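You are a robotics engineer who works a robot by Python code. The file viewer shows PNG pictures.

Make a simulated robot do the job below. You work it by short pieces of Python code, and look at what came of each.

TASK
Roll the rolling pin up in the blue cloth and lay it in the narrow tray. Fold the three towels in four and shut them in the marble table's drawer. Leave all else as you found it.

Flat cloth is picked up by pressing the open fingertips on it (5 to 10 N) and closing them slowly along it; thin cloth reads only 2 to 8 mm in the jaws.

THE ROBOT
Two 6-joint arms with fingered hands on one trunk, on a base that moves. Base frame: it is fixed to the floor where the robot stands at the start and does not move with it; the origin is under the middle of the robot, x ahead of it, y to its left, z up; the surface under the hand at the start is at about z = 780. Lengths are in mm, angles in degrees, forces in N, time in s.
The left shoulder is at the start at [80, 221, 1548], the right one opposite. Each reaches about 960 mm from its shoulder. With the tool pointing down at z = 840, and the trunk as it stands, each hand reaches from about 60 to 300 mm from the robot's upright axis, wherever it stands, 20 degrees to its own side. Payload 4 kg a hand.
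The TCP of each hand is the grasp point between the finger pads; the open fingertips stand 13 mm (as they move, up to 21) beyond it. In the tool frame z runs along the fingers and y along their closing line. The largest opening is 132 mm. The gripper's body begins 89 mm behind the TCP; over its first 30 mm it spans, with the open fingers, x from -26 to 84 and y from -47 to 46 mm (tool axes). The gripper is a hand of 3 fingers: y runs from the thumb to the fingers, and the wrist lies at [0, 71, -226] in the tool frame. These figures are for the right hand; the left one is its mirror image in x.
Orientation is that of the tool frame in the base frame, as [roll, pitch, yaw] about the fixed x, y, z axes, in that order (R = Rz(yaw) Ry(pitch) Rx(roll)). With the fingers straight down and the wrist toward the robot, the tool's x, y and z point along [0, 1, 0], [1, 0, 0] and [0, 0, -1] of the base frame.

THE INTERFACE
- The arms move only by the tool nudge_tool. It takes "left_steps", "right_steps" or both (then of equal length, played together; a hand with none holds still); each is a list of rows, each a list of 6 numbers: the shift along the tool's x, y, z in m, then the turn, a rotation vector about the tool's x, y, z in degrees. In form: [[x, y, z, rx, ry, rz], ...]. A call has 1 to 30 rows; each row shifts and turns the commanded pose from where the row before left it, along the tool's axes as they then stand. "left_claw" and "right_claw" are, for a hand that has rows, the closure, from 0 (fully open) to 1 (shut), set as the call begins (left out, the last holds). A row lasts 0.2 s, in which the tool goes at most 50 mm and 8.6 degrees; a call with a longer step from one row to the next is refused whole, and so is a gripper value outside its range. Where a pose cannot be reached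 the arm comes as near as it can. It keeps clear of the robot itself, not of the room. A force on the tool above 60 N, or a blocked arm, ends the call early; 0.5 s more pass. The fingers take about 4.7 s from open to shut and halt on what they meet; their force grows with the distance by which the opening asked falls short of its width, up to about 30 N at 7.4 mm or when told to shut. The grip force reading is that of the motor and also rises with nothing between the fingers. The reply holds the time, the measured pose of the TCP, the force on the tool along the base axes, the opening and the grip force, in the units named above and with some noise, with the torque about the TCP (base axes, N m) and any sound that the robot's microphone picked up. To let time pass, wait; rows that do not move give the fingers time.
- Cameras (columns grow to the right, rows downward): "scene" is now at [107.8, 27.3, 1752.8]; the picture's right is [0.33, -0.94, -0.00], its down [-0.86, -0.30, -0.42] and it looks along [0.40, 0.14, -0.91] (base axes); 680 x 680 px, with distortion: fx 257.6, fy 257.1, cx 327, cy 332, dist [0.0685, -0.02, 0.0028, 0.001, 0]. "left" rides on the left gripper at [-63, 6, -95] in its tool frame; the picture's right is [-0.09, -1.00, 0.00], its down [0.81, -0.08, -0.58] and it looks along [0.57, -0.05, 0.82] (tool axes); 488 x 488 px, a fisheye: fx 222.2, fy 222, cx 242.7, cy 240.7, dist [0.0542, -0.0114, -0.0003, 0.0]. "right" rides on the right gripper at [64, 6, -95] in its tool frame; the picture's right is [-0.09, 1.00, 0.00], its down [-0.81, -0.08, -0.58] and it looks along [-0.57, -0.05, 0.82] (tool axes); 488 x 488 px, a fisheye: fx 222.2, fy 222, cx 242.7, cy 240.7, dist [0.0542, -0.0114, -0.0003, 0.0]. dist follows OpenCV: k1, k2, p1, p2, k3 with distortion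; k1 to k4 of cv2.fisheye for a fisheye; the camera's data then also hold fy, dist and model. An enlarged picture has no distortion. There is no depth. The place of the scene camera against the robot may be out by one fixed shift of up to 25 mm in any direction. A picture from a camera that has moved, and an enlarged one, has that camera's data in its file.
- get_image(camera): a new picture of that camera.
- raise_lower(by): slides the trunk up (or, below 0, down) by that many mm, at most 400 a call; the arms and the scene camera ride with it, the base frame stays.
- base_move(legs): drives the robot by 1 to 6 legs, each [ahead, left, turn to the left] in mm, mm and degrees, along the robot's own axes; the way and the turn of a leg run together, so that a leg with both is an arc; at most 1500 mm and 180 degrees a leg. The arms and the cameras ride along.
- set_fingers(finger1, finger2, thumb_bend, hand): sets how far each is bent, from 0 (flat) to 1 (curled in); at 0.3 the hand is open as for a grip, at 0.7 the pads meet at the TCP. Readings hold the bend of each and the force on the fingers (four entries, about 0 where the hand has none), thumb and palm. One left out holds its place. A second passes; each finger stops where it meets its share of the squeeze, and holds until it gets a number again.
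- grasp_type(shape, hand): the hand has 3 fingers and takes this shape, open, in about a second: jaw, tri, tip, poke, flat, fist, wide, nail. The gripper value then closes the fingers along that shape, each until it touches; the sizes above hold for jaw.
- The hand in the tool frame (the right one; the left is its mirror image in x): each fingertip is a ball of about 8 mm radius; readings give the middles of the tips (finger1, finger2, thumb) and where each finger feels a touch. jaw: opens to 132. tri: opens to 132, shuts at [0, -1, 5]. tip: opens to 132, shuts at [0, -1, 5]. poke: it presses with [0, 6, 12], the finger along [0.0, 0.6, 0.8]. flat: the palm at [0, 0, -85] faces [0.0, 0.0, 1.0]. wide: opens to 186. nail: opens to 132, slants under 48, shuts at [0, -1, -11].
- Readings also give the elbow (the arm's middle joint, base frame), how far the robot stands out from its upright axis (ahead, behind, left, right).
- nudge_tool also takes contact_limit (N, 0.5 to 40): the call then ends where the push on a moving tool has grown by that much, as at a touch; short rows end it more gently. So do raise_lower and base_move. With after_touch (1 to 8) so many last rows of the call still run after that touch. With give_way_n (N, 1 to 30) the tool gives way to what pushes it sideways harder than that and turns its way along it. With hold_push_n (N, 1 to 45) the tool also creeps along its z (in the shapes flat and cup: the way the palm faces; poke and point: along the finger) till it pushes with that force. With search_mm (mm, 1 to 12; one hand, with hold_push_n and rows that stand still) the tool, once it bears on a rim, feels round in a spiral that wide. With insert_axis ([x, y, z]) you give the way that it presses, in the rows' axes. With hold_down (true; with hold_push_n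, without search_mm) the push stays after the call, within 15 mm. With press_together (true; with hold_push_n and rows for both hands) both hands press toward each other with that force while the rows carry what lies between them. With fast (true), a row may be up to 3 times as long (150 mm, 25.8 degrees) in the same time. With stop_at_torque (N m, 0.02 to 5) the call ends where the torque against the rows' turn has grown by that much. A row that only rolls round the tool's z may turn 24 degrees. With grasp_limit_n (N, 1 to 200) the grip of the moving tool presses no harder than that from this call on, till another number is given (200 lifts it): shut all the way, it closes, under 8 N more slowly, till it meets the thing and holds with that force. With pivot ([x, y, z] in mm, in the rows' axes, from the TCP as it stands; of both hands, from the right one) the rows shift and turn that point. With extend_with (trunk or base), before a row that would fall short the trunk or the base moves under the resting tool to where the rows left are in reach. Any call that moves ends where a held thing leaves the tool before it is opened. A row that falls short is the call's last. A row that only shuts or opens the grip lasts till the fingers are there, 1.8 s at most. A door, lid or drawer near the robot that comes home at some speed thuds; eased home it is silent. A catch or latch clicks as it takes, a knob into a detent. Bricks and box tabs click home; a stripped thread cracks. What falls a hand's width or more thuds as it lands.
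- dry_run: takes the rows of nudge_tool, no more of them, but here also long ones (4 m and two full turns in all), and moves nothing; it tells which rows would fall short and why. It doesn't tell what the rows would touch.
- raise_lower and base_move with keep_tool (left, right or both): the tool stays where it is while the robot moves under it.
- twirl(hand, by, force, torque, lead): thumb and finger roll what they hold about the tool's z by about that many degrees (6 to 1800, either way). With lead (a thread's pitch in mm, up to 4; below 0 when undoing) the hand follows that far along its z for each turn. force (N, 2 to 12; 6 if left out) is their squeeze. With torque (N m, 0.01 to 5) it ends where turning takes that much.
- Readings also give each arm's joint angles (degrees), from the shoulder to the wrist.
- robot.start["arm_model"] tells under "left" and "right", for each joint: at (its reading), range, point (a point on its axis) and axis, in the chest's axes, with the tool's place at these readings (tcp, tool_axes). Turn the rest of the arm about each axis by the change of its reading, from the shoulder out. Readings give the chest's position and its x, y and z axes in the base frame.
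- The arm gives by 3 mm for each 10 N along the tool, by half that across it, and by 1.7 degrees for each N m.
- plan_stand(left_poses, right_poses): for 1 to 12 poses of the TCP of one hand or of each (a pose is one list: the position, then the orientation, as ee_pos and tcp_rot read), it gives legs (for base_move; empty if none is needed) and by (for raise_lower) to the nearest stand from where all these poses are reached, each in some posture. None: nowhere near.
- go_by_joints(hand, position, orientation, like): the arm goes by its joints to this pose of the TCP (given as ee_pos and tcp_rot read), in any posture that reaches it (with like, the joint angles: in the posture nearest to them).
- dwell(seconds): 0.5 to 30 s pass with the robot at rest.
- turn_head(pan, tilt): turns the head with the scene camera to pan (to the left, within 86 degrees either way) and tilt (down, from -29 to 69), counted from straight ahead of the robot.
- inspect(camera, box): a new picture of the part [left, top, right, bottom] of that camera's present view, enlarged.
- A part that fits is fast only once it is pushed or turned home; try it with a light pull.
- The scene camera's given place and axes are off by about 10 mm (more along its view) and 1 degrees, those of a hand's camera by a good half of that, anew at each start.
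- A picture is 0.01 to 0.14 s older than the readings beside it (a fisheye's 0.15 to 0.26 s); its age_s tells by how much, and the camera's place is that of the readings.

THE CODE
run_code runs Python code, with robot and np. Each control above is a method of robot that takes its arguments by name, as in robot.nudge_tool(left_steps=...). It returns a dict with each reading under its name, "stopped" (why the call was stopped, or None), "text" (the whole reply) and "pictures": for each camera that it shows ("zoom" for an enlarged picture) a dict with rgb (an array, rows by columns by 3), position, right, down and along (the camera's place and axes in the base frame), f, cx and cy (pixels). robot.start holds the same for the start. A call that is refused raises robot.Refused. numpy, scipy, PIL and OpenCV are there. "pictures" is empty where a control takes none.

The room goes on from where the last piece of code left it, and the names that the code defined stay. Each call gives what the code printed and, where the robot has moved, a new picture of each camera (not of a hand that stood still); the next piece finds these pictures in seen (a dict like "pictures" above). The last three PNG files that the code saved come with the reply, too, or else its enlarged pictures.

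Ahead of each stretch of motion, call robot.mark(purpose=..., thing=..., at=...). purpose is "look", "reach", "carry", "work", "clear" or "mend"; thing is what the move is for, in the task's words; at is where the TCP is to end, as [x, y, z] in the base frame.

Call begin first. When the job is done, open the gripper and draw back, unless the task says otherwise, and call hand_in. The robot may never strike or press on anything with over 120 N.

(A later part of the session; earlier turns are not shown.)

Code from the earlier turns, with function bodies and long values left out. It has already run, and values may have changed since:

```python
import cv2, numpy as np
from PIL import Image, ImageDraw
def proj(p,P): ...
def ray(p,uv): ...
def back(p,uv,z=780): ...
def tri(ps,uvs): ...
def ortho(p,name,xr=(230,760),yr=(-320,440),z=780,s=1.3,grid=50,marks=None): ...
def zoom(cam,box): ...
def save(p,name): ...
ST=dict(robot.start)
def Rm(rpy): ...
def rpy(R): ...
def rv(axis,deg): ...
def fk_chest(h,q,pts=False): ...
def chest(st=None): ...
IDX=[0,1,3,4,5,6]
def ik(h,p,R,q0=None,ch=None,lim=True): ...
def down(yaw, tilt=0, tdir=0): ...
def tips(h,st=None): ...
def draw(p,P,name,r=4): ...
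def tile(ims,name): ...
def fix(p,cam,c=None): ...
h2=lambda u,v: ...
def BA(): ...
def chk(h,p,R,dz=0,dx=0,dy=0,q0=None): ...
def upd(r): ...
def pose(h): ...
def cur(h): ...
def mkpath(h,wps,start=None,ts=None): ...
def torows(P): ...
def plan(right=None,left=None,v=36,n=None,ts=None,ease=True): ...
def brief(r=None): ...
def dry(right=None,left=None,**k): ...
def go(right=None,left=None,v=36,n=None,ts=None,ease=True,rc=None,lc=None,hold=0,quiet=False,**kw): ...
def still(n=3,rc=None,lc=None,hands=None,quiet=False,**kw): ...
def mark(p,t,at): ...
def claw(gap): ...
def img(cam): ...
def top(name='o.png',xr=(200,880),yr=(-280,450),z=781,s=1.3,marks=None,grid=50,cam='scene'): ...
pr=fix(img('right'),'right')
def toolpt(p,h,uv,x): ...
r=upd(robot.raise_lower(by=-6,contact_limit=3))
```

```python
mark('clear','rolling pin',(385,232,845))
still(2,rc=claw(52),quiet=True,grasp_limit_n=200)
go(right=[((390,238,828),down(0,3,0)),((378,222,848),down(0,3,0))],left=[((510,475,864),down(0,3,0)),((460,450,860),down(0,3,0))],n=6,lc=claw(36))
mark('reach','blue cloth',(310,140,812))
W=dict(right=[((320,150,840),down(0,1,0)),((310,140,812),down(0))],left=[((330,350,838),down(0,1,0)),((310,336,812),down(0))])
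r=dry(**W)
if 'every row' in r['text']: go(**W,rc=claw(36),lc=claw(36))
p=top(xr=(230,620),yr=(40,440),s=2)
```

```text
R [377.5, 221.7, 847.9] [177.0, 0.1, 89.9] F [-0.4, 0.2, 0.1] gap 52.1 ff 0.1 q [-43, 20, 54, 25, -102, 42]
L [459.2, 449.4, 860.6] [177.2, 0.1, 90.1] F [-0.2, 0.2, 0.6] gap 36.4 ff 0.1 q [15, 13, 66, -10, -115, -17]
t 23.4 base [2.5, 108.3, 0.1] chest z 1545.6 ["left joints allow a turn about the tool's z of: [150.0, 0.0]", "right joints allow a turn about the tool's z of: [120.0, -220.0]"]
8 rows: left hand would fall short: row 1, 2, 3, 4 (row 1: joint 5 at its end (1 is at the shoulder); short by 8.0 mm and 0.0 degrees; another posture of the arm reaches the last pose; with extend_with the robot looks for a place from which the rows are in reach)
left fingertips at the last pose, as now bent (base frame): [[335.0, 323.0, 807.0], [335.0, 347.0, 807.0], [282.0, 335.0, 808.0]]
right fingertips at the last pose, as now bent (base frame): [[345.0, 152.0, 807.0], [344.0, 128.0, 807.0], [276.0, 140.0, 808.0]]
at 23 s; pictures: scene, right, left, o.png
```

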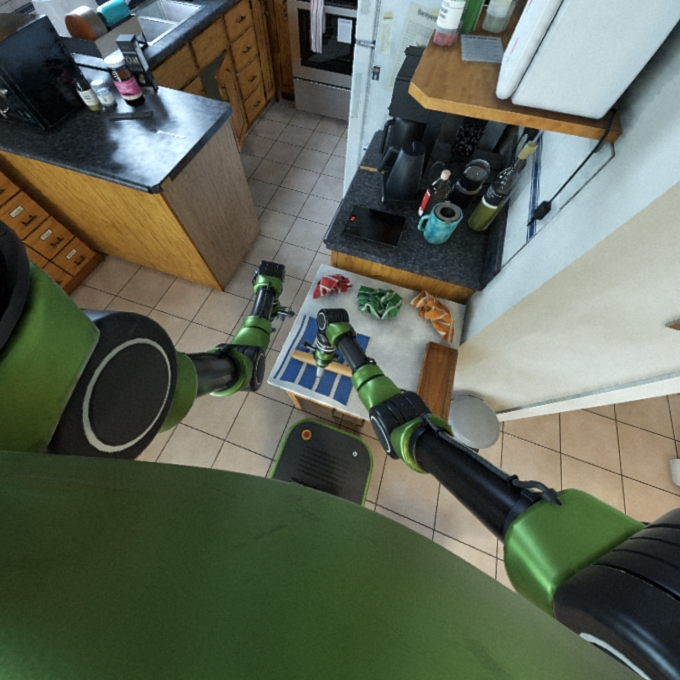

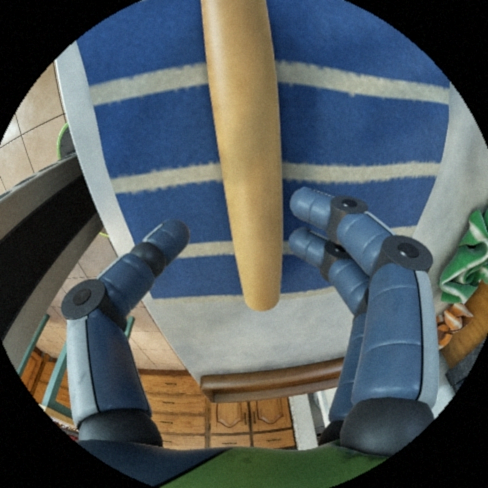

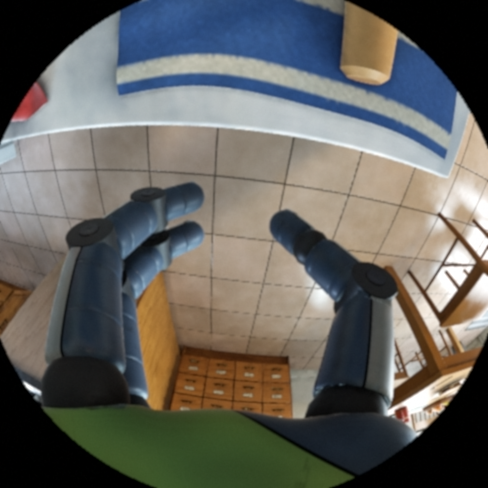

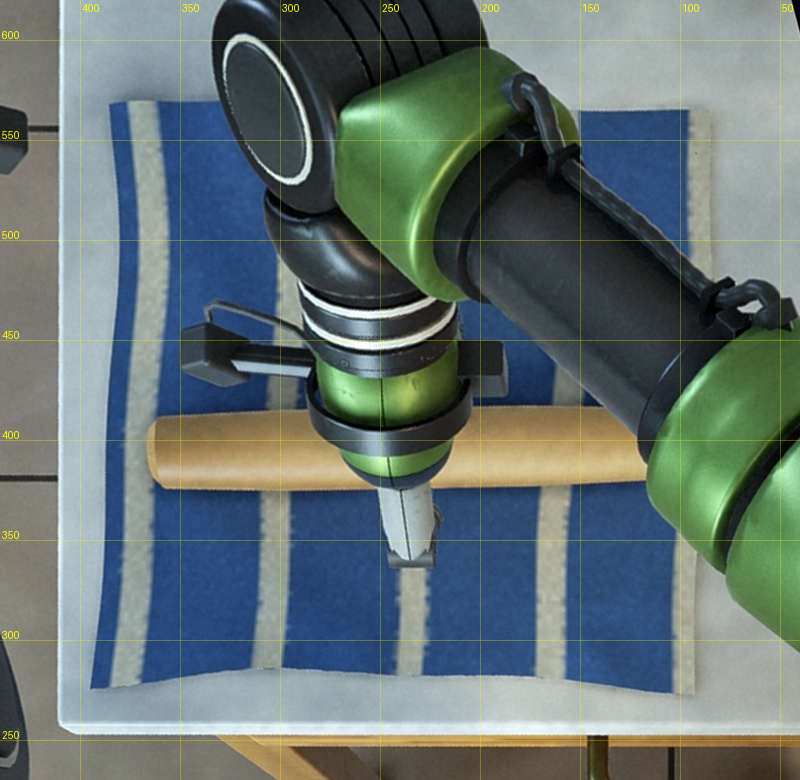

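```python
mark('reach','blue cloth',(309,140,796))
W=dict(right=[((345,175,846),down(0,3,0)),((315,145,828),down(0,1,0)),((309,140,802),down(0))],left=[((400,400,850),down(0,7,0)),((325,345,830),down(0,4,0)),((314,336,802),down(0))],ts=[.4,.78,1],n=9)
r=dry(**W)
if 'every row' in r['text']:
    go(**W,rc=claw(36),lc=claw(36))
    r=still(6,hands=['right','left'],hold_push_n=6)
    print(tips('right'),tips('left'))
```

```text
9 rows: every row is in reach
left fingertips at the last pose, as now bent (base frame): [[339.0, 323.0, 798.0], [339.0, 347.0, 798.0], [286.0, 336.0, 798.0]]
right fingertips at the last pose, as now bent (base frame): [[343.0, 152.0, 797.0], [342.0, 128.0, 797.0], [274.0, 140.0, 798.0]]
R [308.5, 139.9, 802.0] [180.0, 0.0, 89.9] F [-0.4, 0.0, 0.3] gap 34.6 ff 0.0 q [-40, 6, 64, 25, -102, 39]
L [313.4, 336.0, 801.8] [179.6, 0.0, 90.1] F [-0.3, -0.2, 0.4] gap 36.4 ff 0.0 q [1, -8, 80, -1, -112, -1]
t 26.0 base [2.5, 108.3, 0.1] chest z 1545.6 ["left joints allow a turn about the tool's z of: [170.0, -170.0]", "right joints allow a turn about the tool's z of: [120.0, -220.0]"]
R [309.3, 139.8, 795.0] [-179.9, -0.1, 89.9] F [-1.1, -1.6, 8.6] gap 36.4 ff 0.1 q [-40, 7, 62, 25, -101, 38]
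L [313.9, 336.0, 794.8] [179.7, -0.1, 90.2] F [-1.2, 1.3, 8.7] gap 36.8 ff 0.0 q [1, -7, 78, -1, -110, -1]
t 27.8 base [2.5, 108.3, 0.1] chest z 1545.8 ["left joints allow a turn about the tool's z of: [160.0, -170.0]", "right joints allow a turn about the tool's z of: [130.0, -220.0]"]
[[335.3 151.4 790. ]
 [335.8 127.5 790.2]
 [282.2 139.1 790.9]] [[340.1 324.1 790.4]
 [339.6 347.1 789.3]
 [286.4 336.4 790.5]]
at 28 s; pictures: scene, right, left
```

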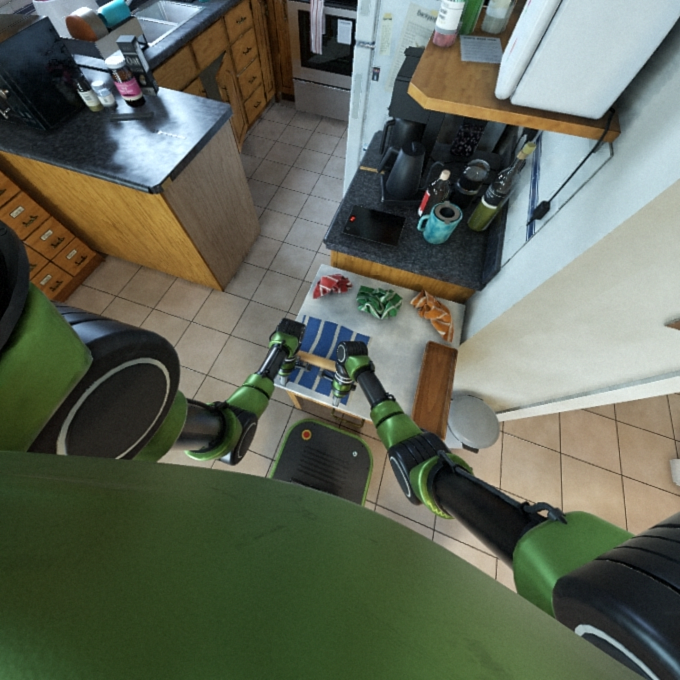

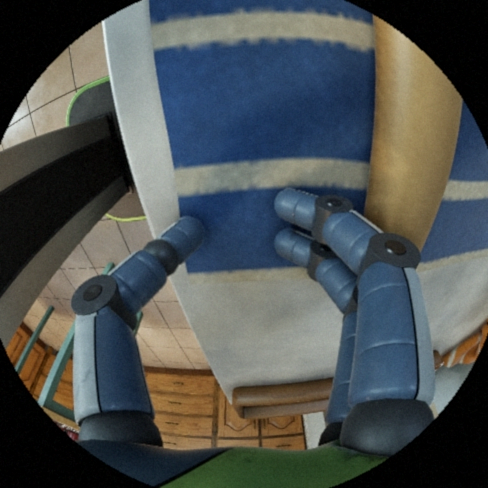

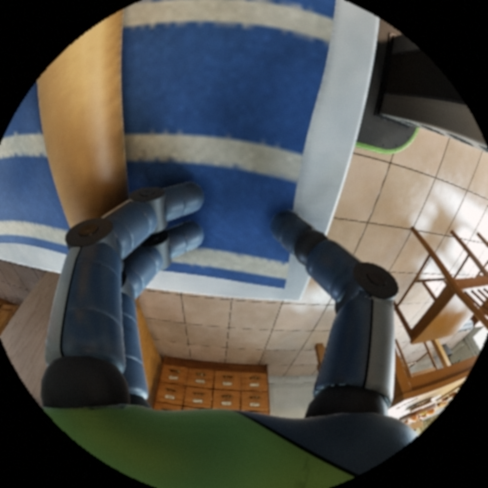

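```python
mark('reach','blue cloth',(322,140,795))
rows=[[0,.0022,0,0,0,0]]*6+[[0]*6]*3
r=upd(robot.nudge_tool(right_steps=rows,left_steps=rows,right_claw=1,left_claw=1,hold_push_n=6));brief(r)
print(ST['right_fingertips'],ST['left_fingertips'],ST['right_finger forces'])
save(zoom('right',[130,100,370,340]),'a.png');save(zoom('left',[120,100,360,340]),'b.png')
```

```text
R [323.1, 140.6, 795.4] [179.9, -0.2, 89.9] F [0.3, 1.5, 4.3] gap 0.0 ff 30.1 q [-39, 9, 60, 24, -101, 37]
L [327.8, 335.6, 795.2] [179.5, 0.0, 90.2] F [-0.7, -0.2, 6.9] gap 0.0 ff 29.6 q [1, -5, 76, -1, -110, -1]
t 30.3 base [2.6, 108.3, 0.1] chest z 1545.6 ["left joints allow a turn about the tool's z of: [170.0, -170.0]", "right joints allow a turn about the tool's z of: [130.0, -220.0]"]
[[12.2, 4.3, 4.2], [-12.5, 5.9, 4.5], [-0.1, -9.8, 3.5]] [[-11.9, 6.0, 4.8], [12.0, 4.5, 5.0], [0.7, -7.5, 3.5]] [0.0, 0.0, 0.0, 0.0, 0.1, 0.0]
at 31 s; pictures: scene, right, left, a.png, b.png
```

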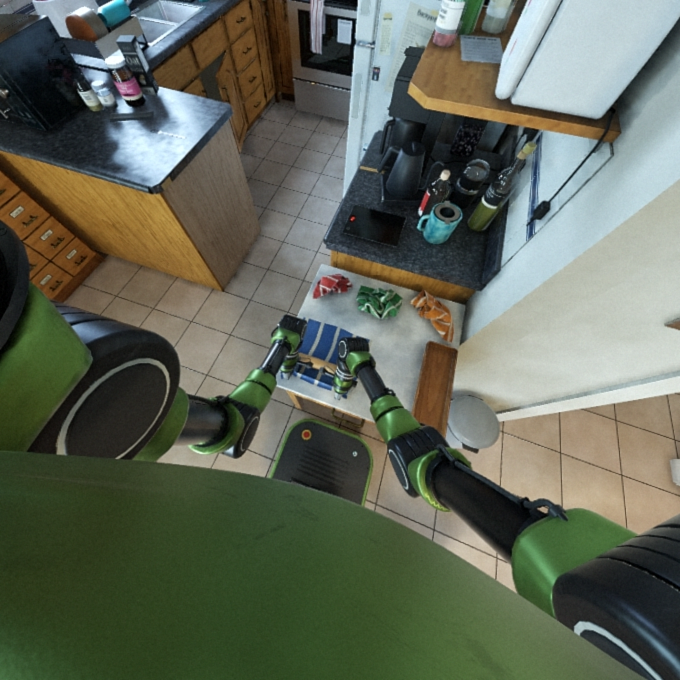

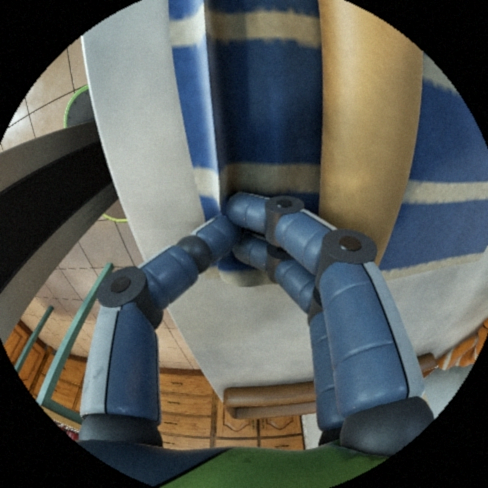

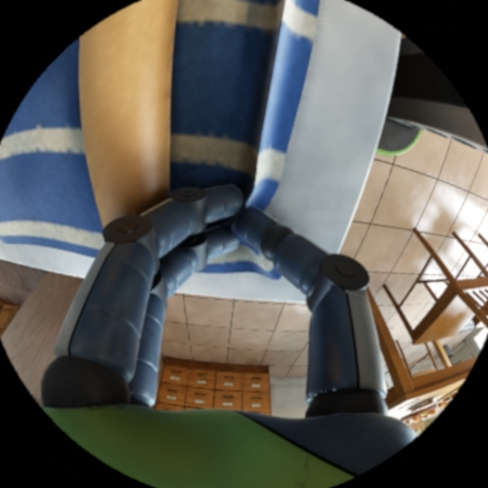

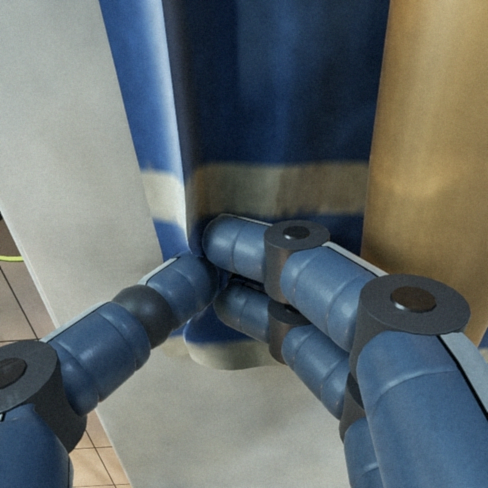

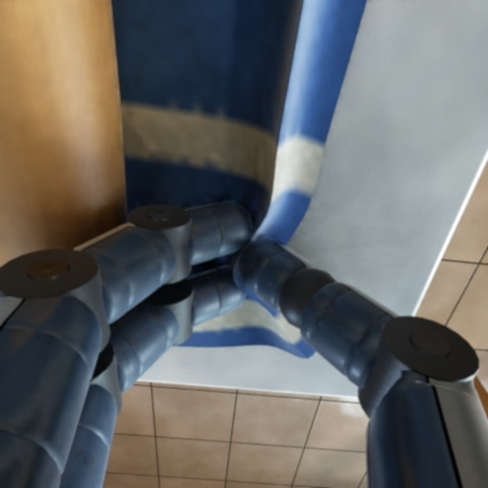

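```python
mark('work','blue cloth',(330,140,825))
go(right=[((328,140.5,822),down(0,2,0))],left=[((332,335.5,822),down(0,2,0))],v=9)
save(zoom('right',[130,100,370,340]),'a.png');save(zoom('left',[120,100,360,340]),'b.png')
```

```text
R [327.0, 140.1, 819.4] [178.2, -0.1, 90.0] F [-0.4, 3.0, 0.0] gap 0.0 ff 30.1 q [-39, 6, 68, 24, -104, 39]
L [331.4, 335.7, 820.2] [178.4, -0.2, 89.8] F [-0.5, -2.4, -0.3] gap 0.0 ff 29.9 q [1, -7, 83, -1, -114, -1]
t 32.3 base [2.6, 108.3, 0.1] chest z 1545.6 ["left joints allow a turn about the tool's z of: [170.0, -170.0]", "right joints allow a turn about the tool's z of: [130.0, -220.0]"]
at 32 s; pictures: scene, right, left, a.png, b.png
```

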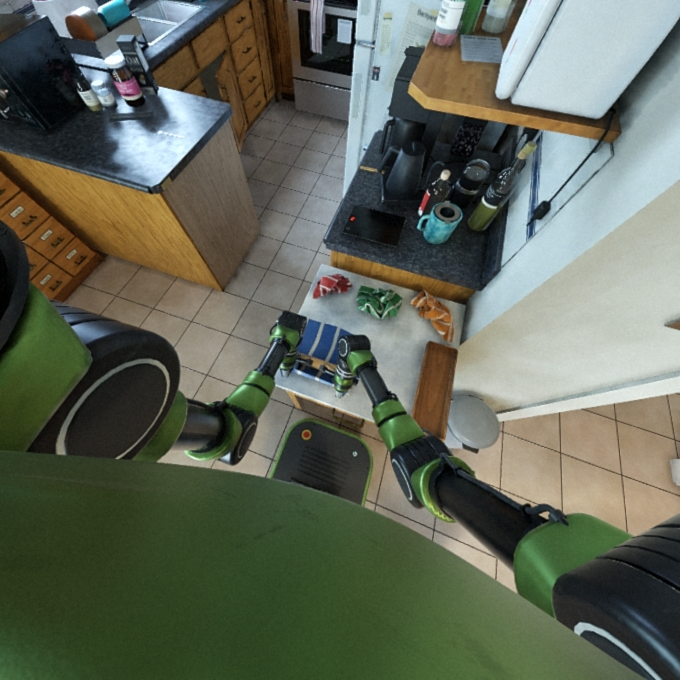

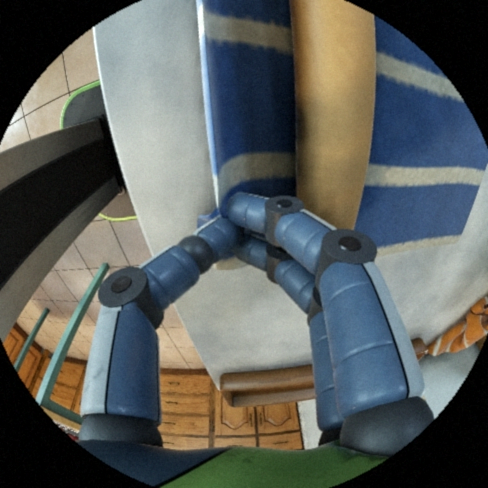

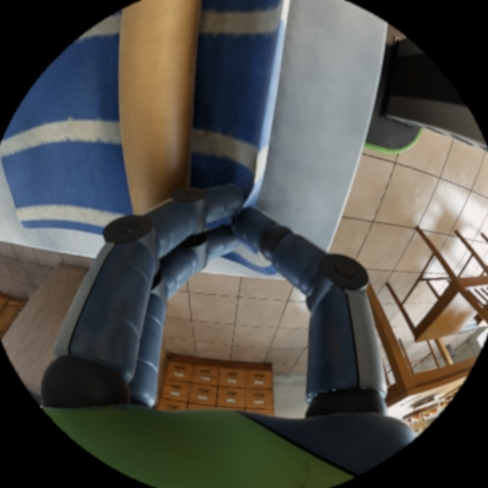

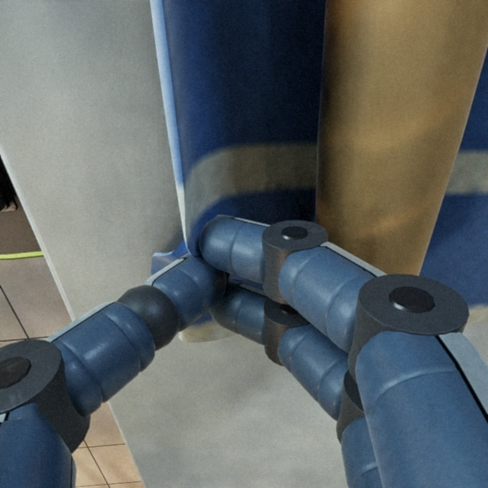

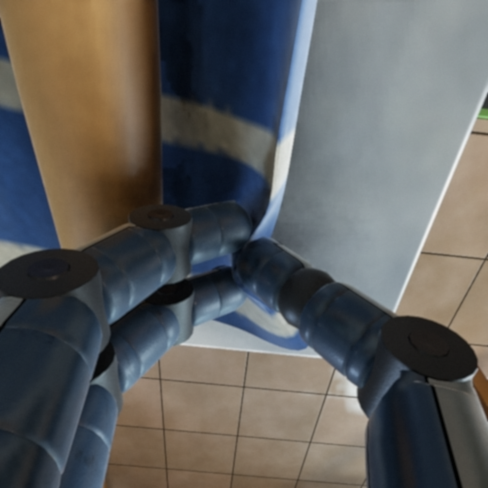

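```python
mark('work','blue cloth',(434,142,820))
arc=[(343,840,6),(372,850,9),(402,844,8),(424,831,5),(434,820,3)]
W=dict(right=[((x,142,z),down(0,t,0)) for x,z,t in arc],left=[((x+2,334.5,z),down(0,t,0)) for x,z,t in arc],v=12)
r=dry(**W)
if 'every row' in r['text']: go(**W)
p=top(xr=(230,620),yr=(40,440),s=2)
```

```text
13 rows: every row is in reach
left fingertips at the last pose, as now bent (base frame): [[441.0, 322.0, 816.0], [440.0, 346.0, 816.0], [428.0, 334.0, 817.0]]
right fingertips at the last pose, as now bent (base frame): [[438.0, 154.0, 816.0], [438.0, 130.0, 815.0], [428.0, 142.0, 817.0]]
R [435.2, 142.4, 820.2] [176.9, 0.0, 90.1] F [0.3, 1.3, 1.9] gap 0.0 ff 29.8 q [-32, 23, 45, 19, -100, 30]
L [436.6, 334.2, 820.3] [176.9, 0.1, 90.1] F [-0.7, -1.7, 1.4] gap 0.0 ff 29.7 q [0, 9, 66, 0, -111, -1]
t 35.5 base [2.6, 108.3, 0.1] chest z 1545.4 ["left joints allow a turn about the tool's z of: [170.0, -170.0]", "right joints allow a turn about the tool's z of: [140.0, -210.0]"]
at 35 s; pictures: scene, right, left, o.png
```

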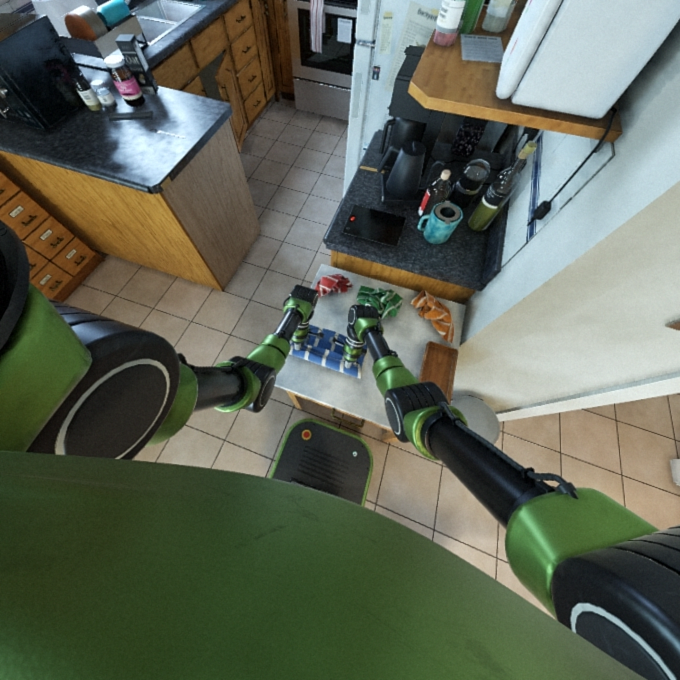

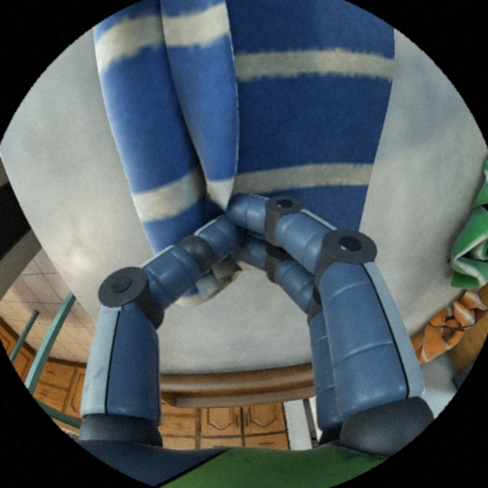

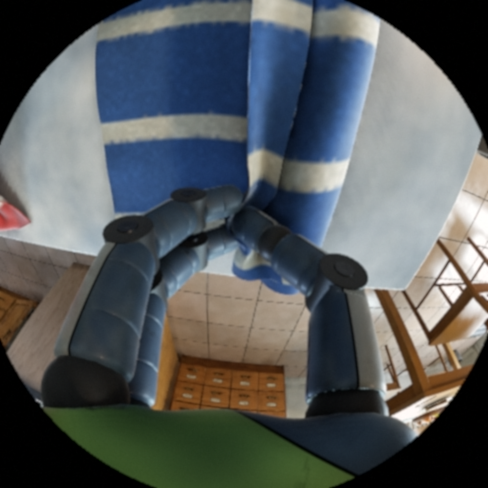

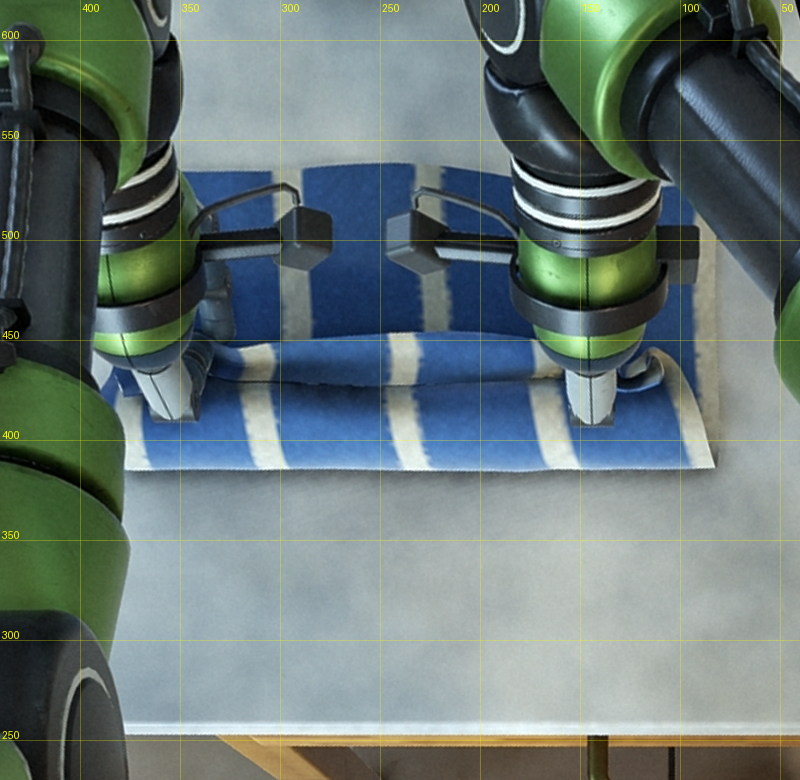

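```python
save(zoom('right',[110,160,310,360]),'a.png');save(zoom('left',[160,160,360,360]),'b.png')
save(zoom('scene',[275,300,390,415]),'c.png')
```

```text
at 35 s; pictures: a.png, b.png, c.png
```

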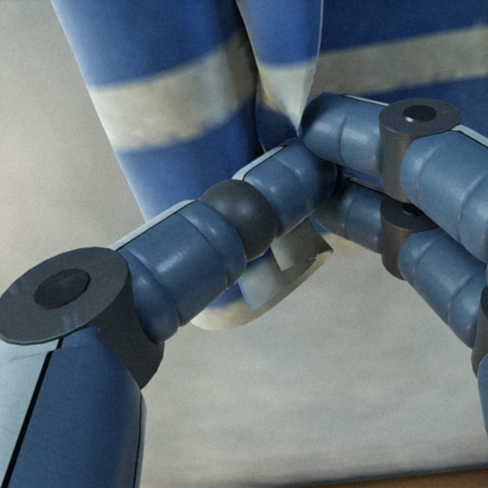

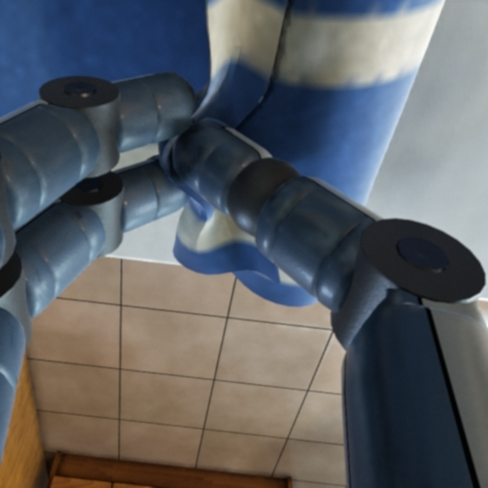

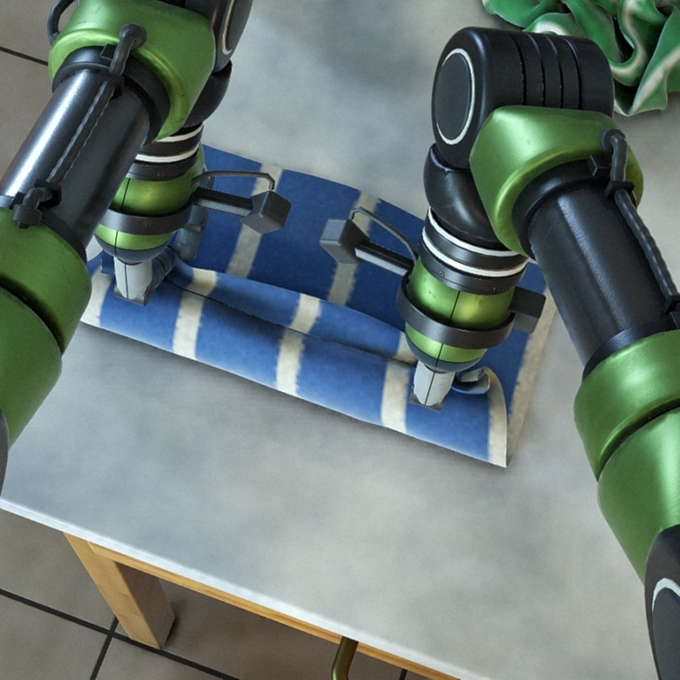

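```python
mark('clear','blue cloth',(440,142,865))
go(right=[((447,142,818),down(0,3,0))],left=[((448,334.5,818),down(0,3,0))],n=5,ease=False,rc=claw(24),lc=claw(24),quiet=True)
go(right=[((452,142,838),down(0,8,0)),((440,142,868),down(0,22,0))],left=[((453,334.5,838),down(0,8,0)),((440,334.5,868),down(0,22,0))],v=22)
p=top(xr=(230,620),yr=(40,440),s=2)
```

```text
R [440.3, 141.8, 868.2] [158.2, 0.1, 90.1] F [0.8, -0.7, 1.2] gap 25.5 ff 0.0 q [-37, 8, 76, 11, -98, 37]
L [440.4, 334.6, 868.5] [158.3, 0.0, 90.0] F [-0.4, -0.2, 0.3] gap 24.5 ff 0.0 q [1, -5, 91, 0, -104, -1]
t 39.6 base [2.6, 108.3, 0.1] chest z 1545.6 ["left joints allow a turn about the tool's z of: [160.0, -170.0]", "right joints allow a turn about the tool's z of: [120.0, -210.0]"]
at 40 s; pictures: scene, right, left, o.png
```

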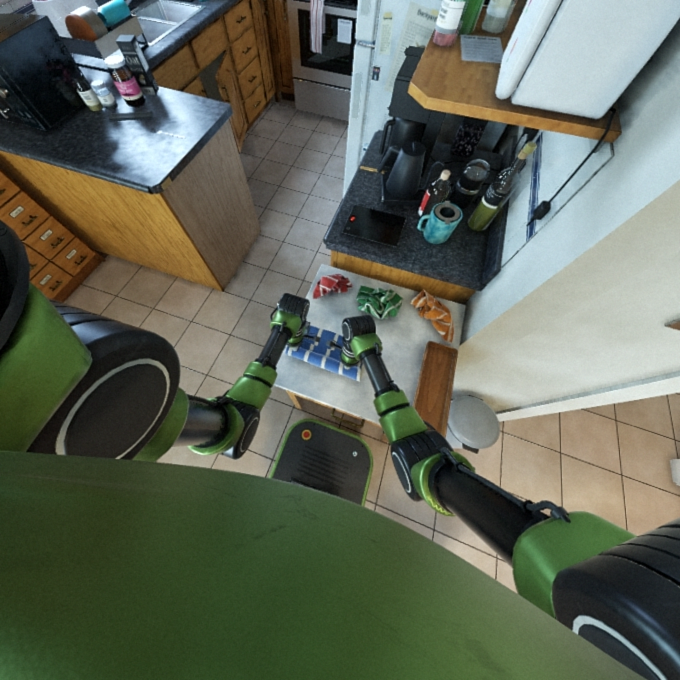

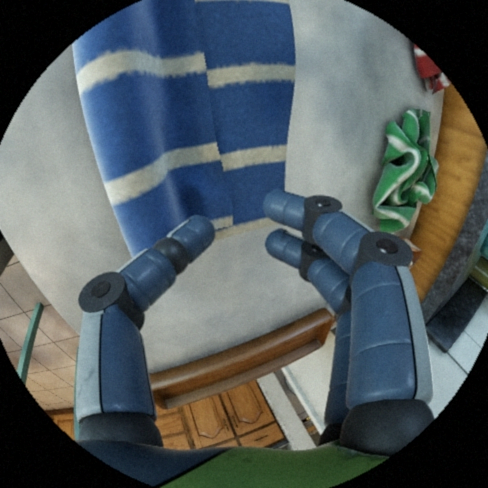

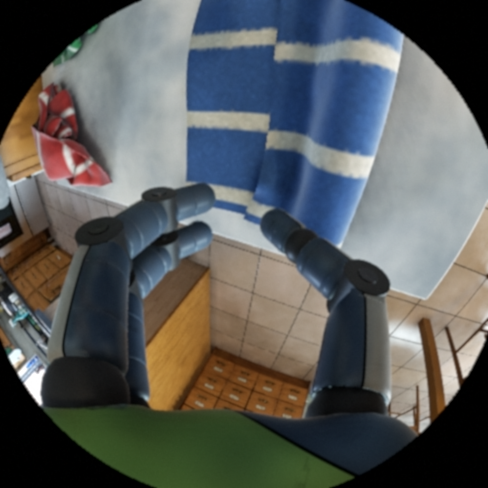

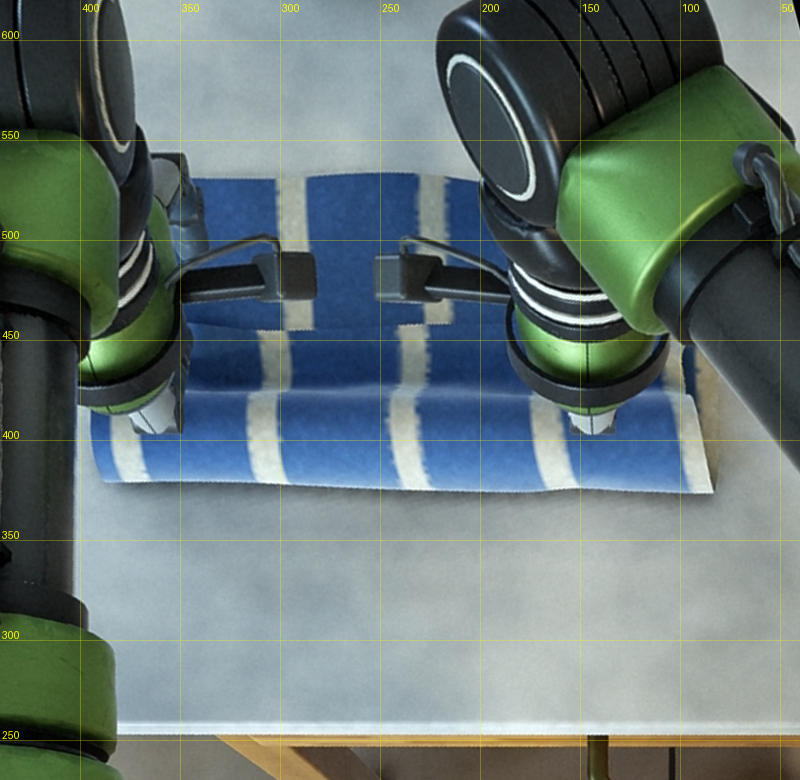

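```python
pr=fix(img('right'),'right');pl=fix(img('left'),'left')
ortho(pr,'a.png',xr=(330,570),yr=(60,330),z=801,s=3,grid=20);ortho(pl,'b.png',xr=(330,570),yr=(160,420),z=801,s=3,grid=20)
for t in (65,75):
  for x in (360,440,600):
    z=868-(x-360)*.1
    print(t,x);dry(right=[((440,140,890),down(0,50,0)),((x,140,z),down(0,t,0))],left=[((440,336,890),down(0,50,0)),((x,336,z),down(0,t,0))])
```

```text
65 360
9 rows: every row is in reach
left fingertips at the last pose, as now bent (base frame): [[372.0, 324.0, 884.0], [373.0, 348.0, 885.0], [354.0, 336.0, 847.0]]
right fingertips at the last pose, as now bent (base frame): [[373.0, 152.0, 884.0], [373.0, 128.0, 885.0], [355.0, 140.0, 847.0]]
65 440
9 rows: every row is in reach
left fingertips at the last pose, as now bent (base frame): [[452.0, 324.0, 876.0], [453.0, 348.0, 877.0], [434.0, 336.0, 839.0]]
right fingertips at the last pose, as now bent (base frame): [[453.0, 152.0, 876.0], [453.0, 128.0, 877.0], [435.0, 140.0, 839.0]]
65 600
11 rows: every row is in reach
left fingertips at the last pose, as now bent (base frame): [[613.0, 323.0, 860.0], [613.0, 347.0, 861.0], [594.0, 336.0, 824.0]]
right fingertips at the last pose, as now bent (base frame): [[613.0, 152.0, 861.0], [613.0, 128.0, 861.0], [595.0, 140.0, 824.0]]
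75 360
11 rows: every row is in reach
left fingertips at the last pose, as now bent (base frame): [[369.0, 324.0, 886.0], [370.0, 348.0, 887.0], [358.0, 336.0, 846.0]]
right fingertips at the last pose, as now bent (base frame): [[370.0, 152.0, 886.0], [370.0, 128.0, 887.0], [359.0, 140.0, 846.0]]
75 440
11 rows: every row is in reach
left fingertips at the last pose, as now bent (base frame): [[449.0, 324.0, 878.0], [450.0, 348.0, 879.0], [438.0, 336.0, 838.0]]
right fingertips at the last pose, as now bent (base frame): [[450.0, 152.0, 878.0], [450.0, 128.0, 879.0], [438.0, 140.0, 839.0]]
75 600
11 rows: every row is in reach
left fingertips at the last pose, as now bent (base frame): [[609.0, 323.0, 863.0], [610.0, 347.0, 864.0], [598.0, 336.0, 823.0]]
right fingertips at the last pose, as now bent (base frame): [[610.0, 152.0, 862.0], [610.0, 128.0, 863.0], [599.0, 140.0, 823.0]]
at 40 s; pictures: scene, a.png, b.png
```

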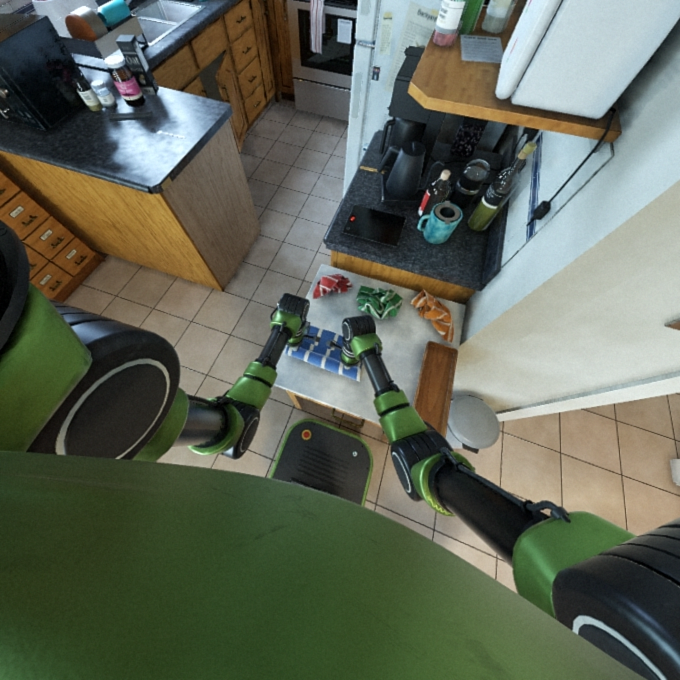

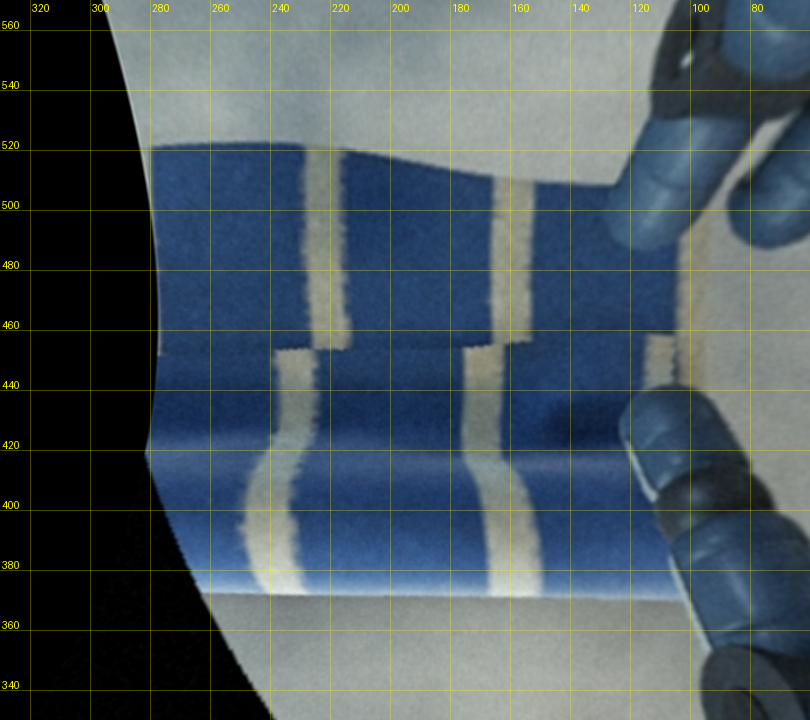

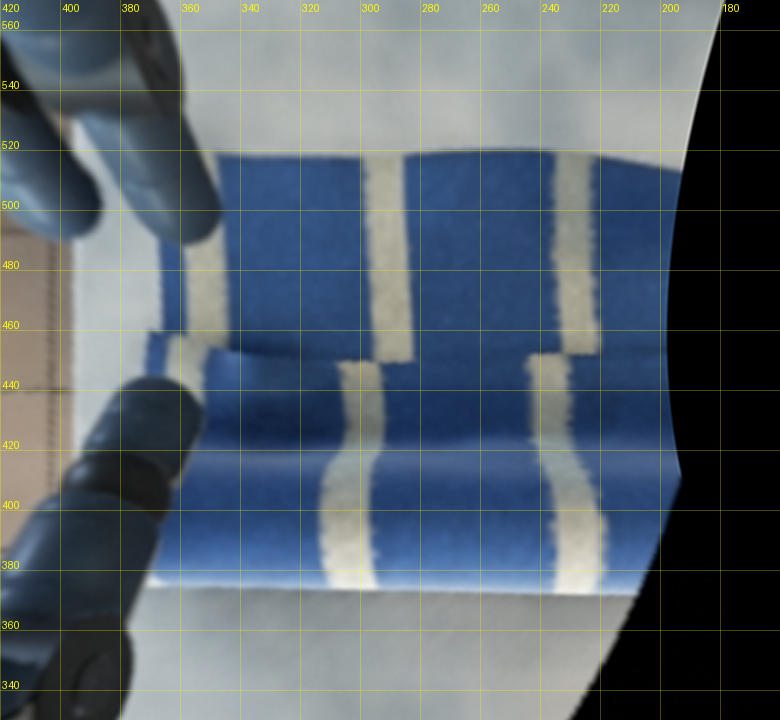

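```python
mark('reach','rolling pin in the blue cloth',(433,142,886))
go(right=[((437,142,884),down(0,50,0)),((433,142,886),down(0,80,0))],left=[((438,334.5,884),down(0,50,0)),((436,334.5,886),down(0,80,0))],v=38)
upd(robot.grasp_type(shape='flat',hand='right'));r=upd(robot.grasp_type(shape='flat',hand='left'));brief(r)
print(ST['right_fingertips'],ST['left_fingertips'],ST['right_bend'])
```

```text
R [433.0, 141.7, 885.5] [99.9, -0.1, 90.2] F [0.0, -2.6, 3.8] gap 25.5 ff 0.0 q [-61, -7, 73, -45, -53, 84]
L [434.9, 334.6, 886.0] [99.8, -0.2, 89.8] F [1.7, -0.7, 1.7] gap 24.5 ff 0.2 q [2, -27, 88, 4, -21, -6]
t 43.0 base [2.5, 108.3, 0.1] chest z 1545.6 ["left joints allow a turn about the tool's z of: [0.0, 0.0]", "right joints allow a turn about the tool's z of: [40.0, -90.0]"]
R [433.2, 141.7, 885.5] [99.9, -0.1, 90.2] F [-0.1, -2.5, 3.9] gap 0.0 ff 0.1 q [-61, -7, 73, -45, -53, 84]
L [434.9, 334.6, 886.0] [99.8, -0.2, 89.8] F [1.7, -0.7, 1.8] gap 0.0 ff 0.1 q [2, -27, 88, 4, -21, -6]
t 44.8 base [2.6, 108.3, 0.1] chest z 1545.6 []
[[11.8, 23.3, 16.0], [-11.8, 22.5, 15.6], [0.0, 18.9, 1.8]] [[-12.2, 23.9, 16.6], [11.9, 22.9, 16.0], [-0.2, 21.2, 2.7]] [0.56, 0.56, 0.29]
at 45 s; pictures: scene, right, left
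```

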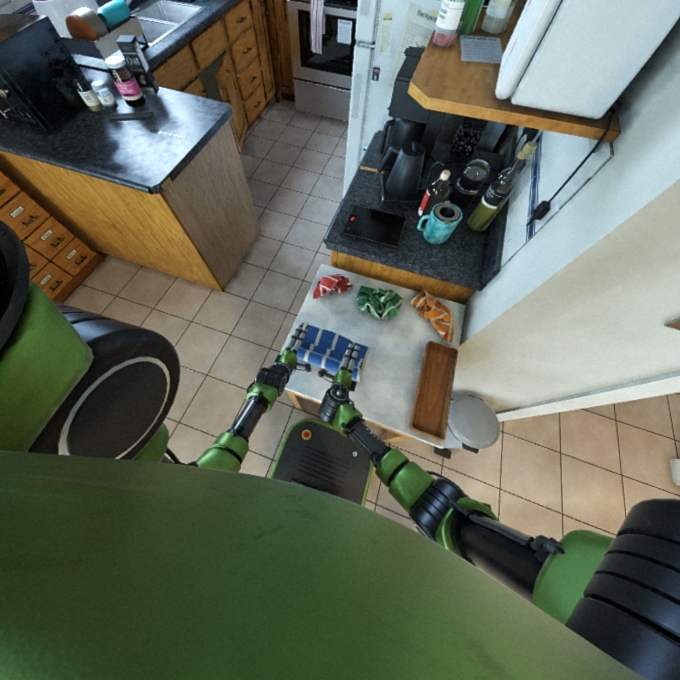

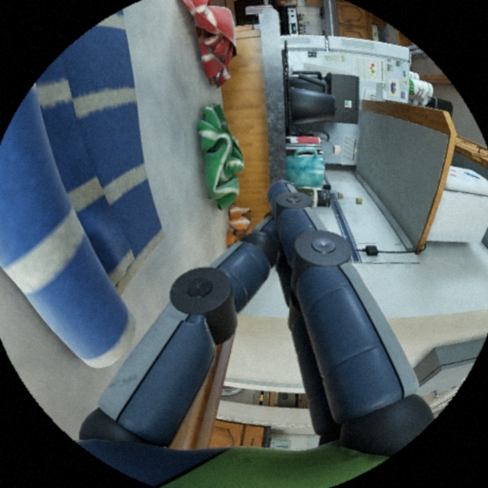

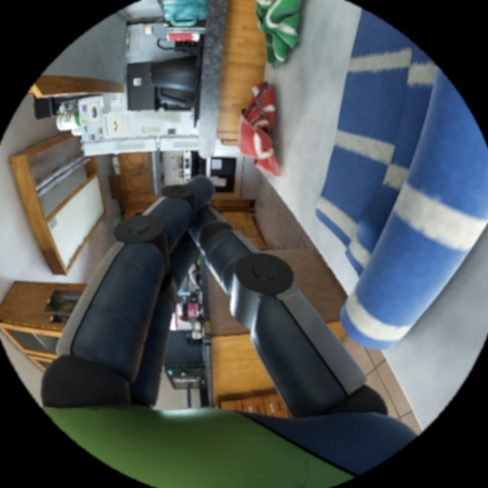

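```python
def toolview(h,name,x=0,yr=(-100,70),zr=(-120,40),s=4):
    p=fix(img(h),h);P,R=pose(h)
    ys=yr[0]+(np.arange(int((yr[1]-yr[0])*s))+.5)/s;zs=zr[1]-(np.arange(int((zr[1]-zr[0])*s))+.5)/s
    Z,Y=np.meshgrid(zs,ys,indexing='ij');Q=np.stack([np.full(Y.size,x),Y.ravel(),Z.ravel()],1)@R.T+P
    uv=proj(p,Q).astype(np.float32);im=cv2.remap(np.ascontiguousarray(p['rgb']),uv[:,0].reshape(Y.shape),uv[:,1].reshape(Y.shape),cv2.INTER_CUBIC)
    I=Image.fromarray(im);D=ImageDraw.Draw(I,'RGBA')
    for y in range(yr[0],yr[1]+1,20): u=(y-yr[0])*s;D.line([(u,0),(u,I.height)],fill=(255,255,0,90));D.text((u+2,2),str(y),fill=(255,255,0))
    for z in range(zr[0],zr[1]+1,20): v=(zr[1]-z)*s;D.line([(0,v),(I.width,v)],fill=(255,255,0,90));D.text((2,v-11),str(z),fill=(255,255,0))
    if name: I.save(name)
    return I
tile([toolview('right',None),toolview('left',None)],'a.png')
save(zoom('scene',[265,310,385,430]),'b.png')
```

```text
at 45 s; pictures: a.png, b.png
```

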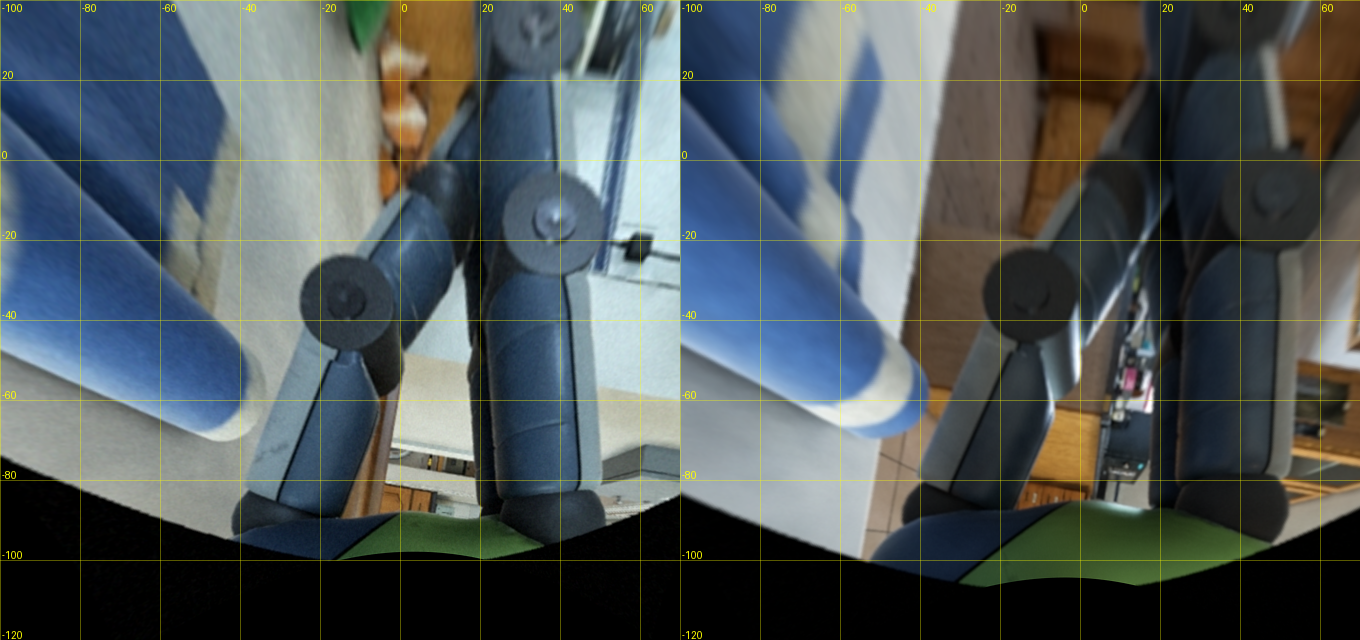

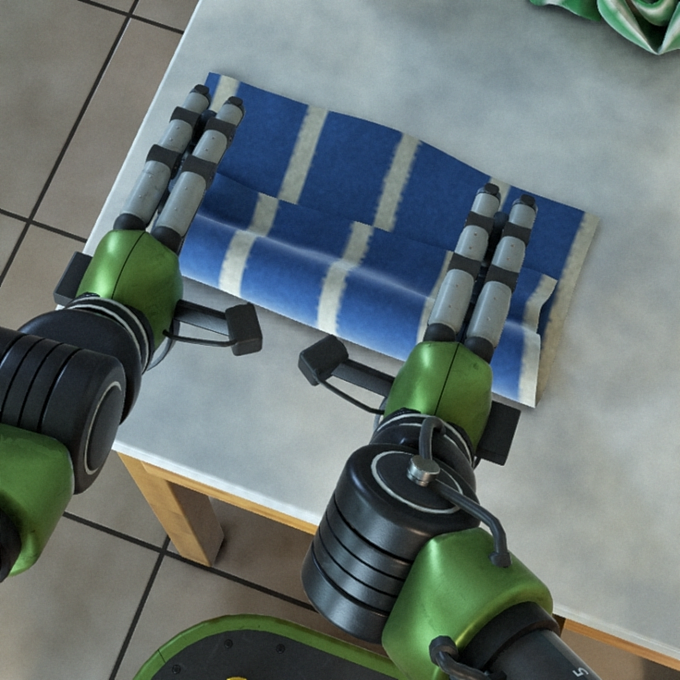

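```python
RT=down(0,60,0);RR=21.5
prof=np.array([(12.8,6.3),(-20,-39),(-39.5,-88)])
def offcurve(r):
    w=lambda yz:(RT@np.array([0,yz[0],yz[1]]))[[0,2]]
    A,B,C=[w(p) for p in prof]
    def nrm(a,b): t=(b-a)/np.linalg.norm(b-a);n=np.array([-t[1],t[0]]);return n if n[1]<0 else -n
    n1,n2=nrm(A,B),nrm(B,C)
    pts=[A+r*n1]+[B+r*(n1*(1-t)+n2*t)/np.linalg.norm(n1*(1-t)+n2*t) for t in np.linspace(0,1,5)]+[C+r*n2]
    pts=np.array(pts);s=np.r_[0,np.cumsum(np.linalg.norm(np.diff(pts,axis=0),axis=1))]
    return lambda u:np.array([np.interp(u,s,pts[:,0]),np.interp(u,s,pts[:,1])]),s
oc,ss=offcurve(RR);print(ss,[oc(u).round(1) for u in (0,6,40,56,61,106)])
def tcp_roll(px,u,y,dz=0,zc=802): o=oc(u);return np.array([px-o[0],y,zc-o[1]+dz])
a=tcp_roll(395,42,142,7);b=tcp_roll(398,42,334.5,7);print(a,b)
mark('reach','rolling pin in the blue cloth',a)
go(right=[(a,RT)],left=[(b,RT)],v=18,hold=2)
F0={h:np.array(ST[h+'_wrist_force']) for h in('right','left')}
go(right=[(a-[0,0,14],RT)],left=[(b-[0,0,14],RT)],n=8,ease=False,contact_limit=3)
```

```text
[  0.   55.9  57.3  58.6  59.9  61.3 114. ] [array([ 14.1, -13.5]), array([  8.1, -14.1]), array([-25.7, -17.6]), array([-41.6, -19.2]), array([-46.6, -19.1]), array([-91.2, -12.6])]
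[422.7 142.  826.8] [425.7 334.5 826.8]
R [423.4, 142.0, 827.2] [119.9, 0.2, 90.0] F [0.6, -1.8, 3.3] gap 0.0 ff 0.0 q [-54, -4, 71, -20, -57, 64]
L [425.8, 334.8, 826.8] [120.1, -0.1, 90.1] F [0.8, -0.2, 1.2] gap 0.0 ff 0.0 q [1, -22, 86, 1, -44, -2]
t 47.6 base [2.6, 108.3, 0.1] chest z 1545.6 ["left joints allow a turn about the tool's z of: [160.0, -170.0]", "right joints allow a turn about the tool's z of: [60.0, -120.0]"]
right off by [-0.1  0.3  9.6]
left off by [0.1 0.  9.4]
STOPPED stopped in row 5 (left hand): the force on the tool changed by as much as was asked; the commanded pose now lies on the row's line, as far along as the tool got
R [422.6, 142.3, 822.4] [120.0, 0.2, 90.0] F [0.3, -2.1, 2.8] gap 0.0 ff 0.2 q [-54, -4, 70, -20, -56, 64]
L [425.8, 334.5, 822.2] [120.2, 0.0, 90.1] F [1.1, -0.2, 1.1] gap 0.0 ff 0.1 q [1, -22, 85, 1, -44, -2]
t 49.1 base [2.6, 108.3, 0.1] chest z 1545.5 ["left joints allow a turn about the tool's z of: [160.0, -170.0]", "right joints allow a turn about the tool's z of: [60.0, -110.0]", "stopped in row 5 (left hand): the force on the tool changed by as much as was asked; the commanded pose now lies on the row's line, as far along as the tool got"]
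at 49 s; pictures: scene, right, left
```

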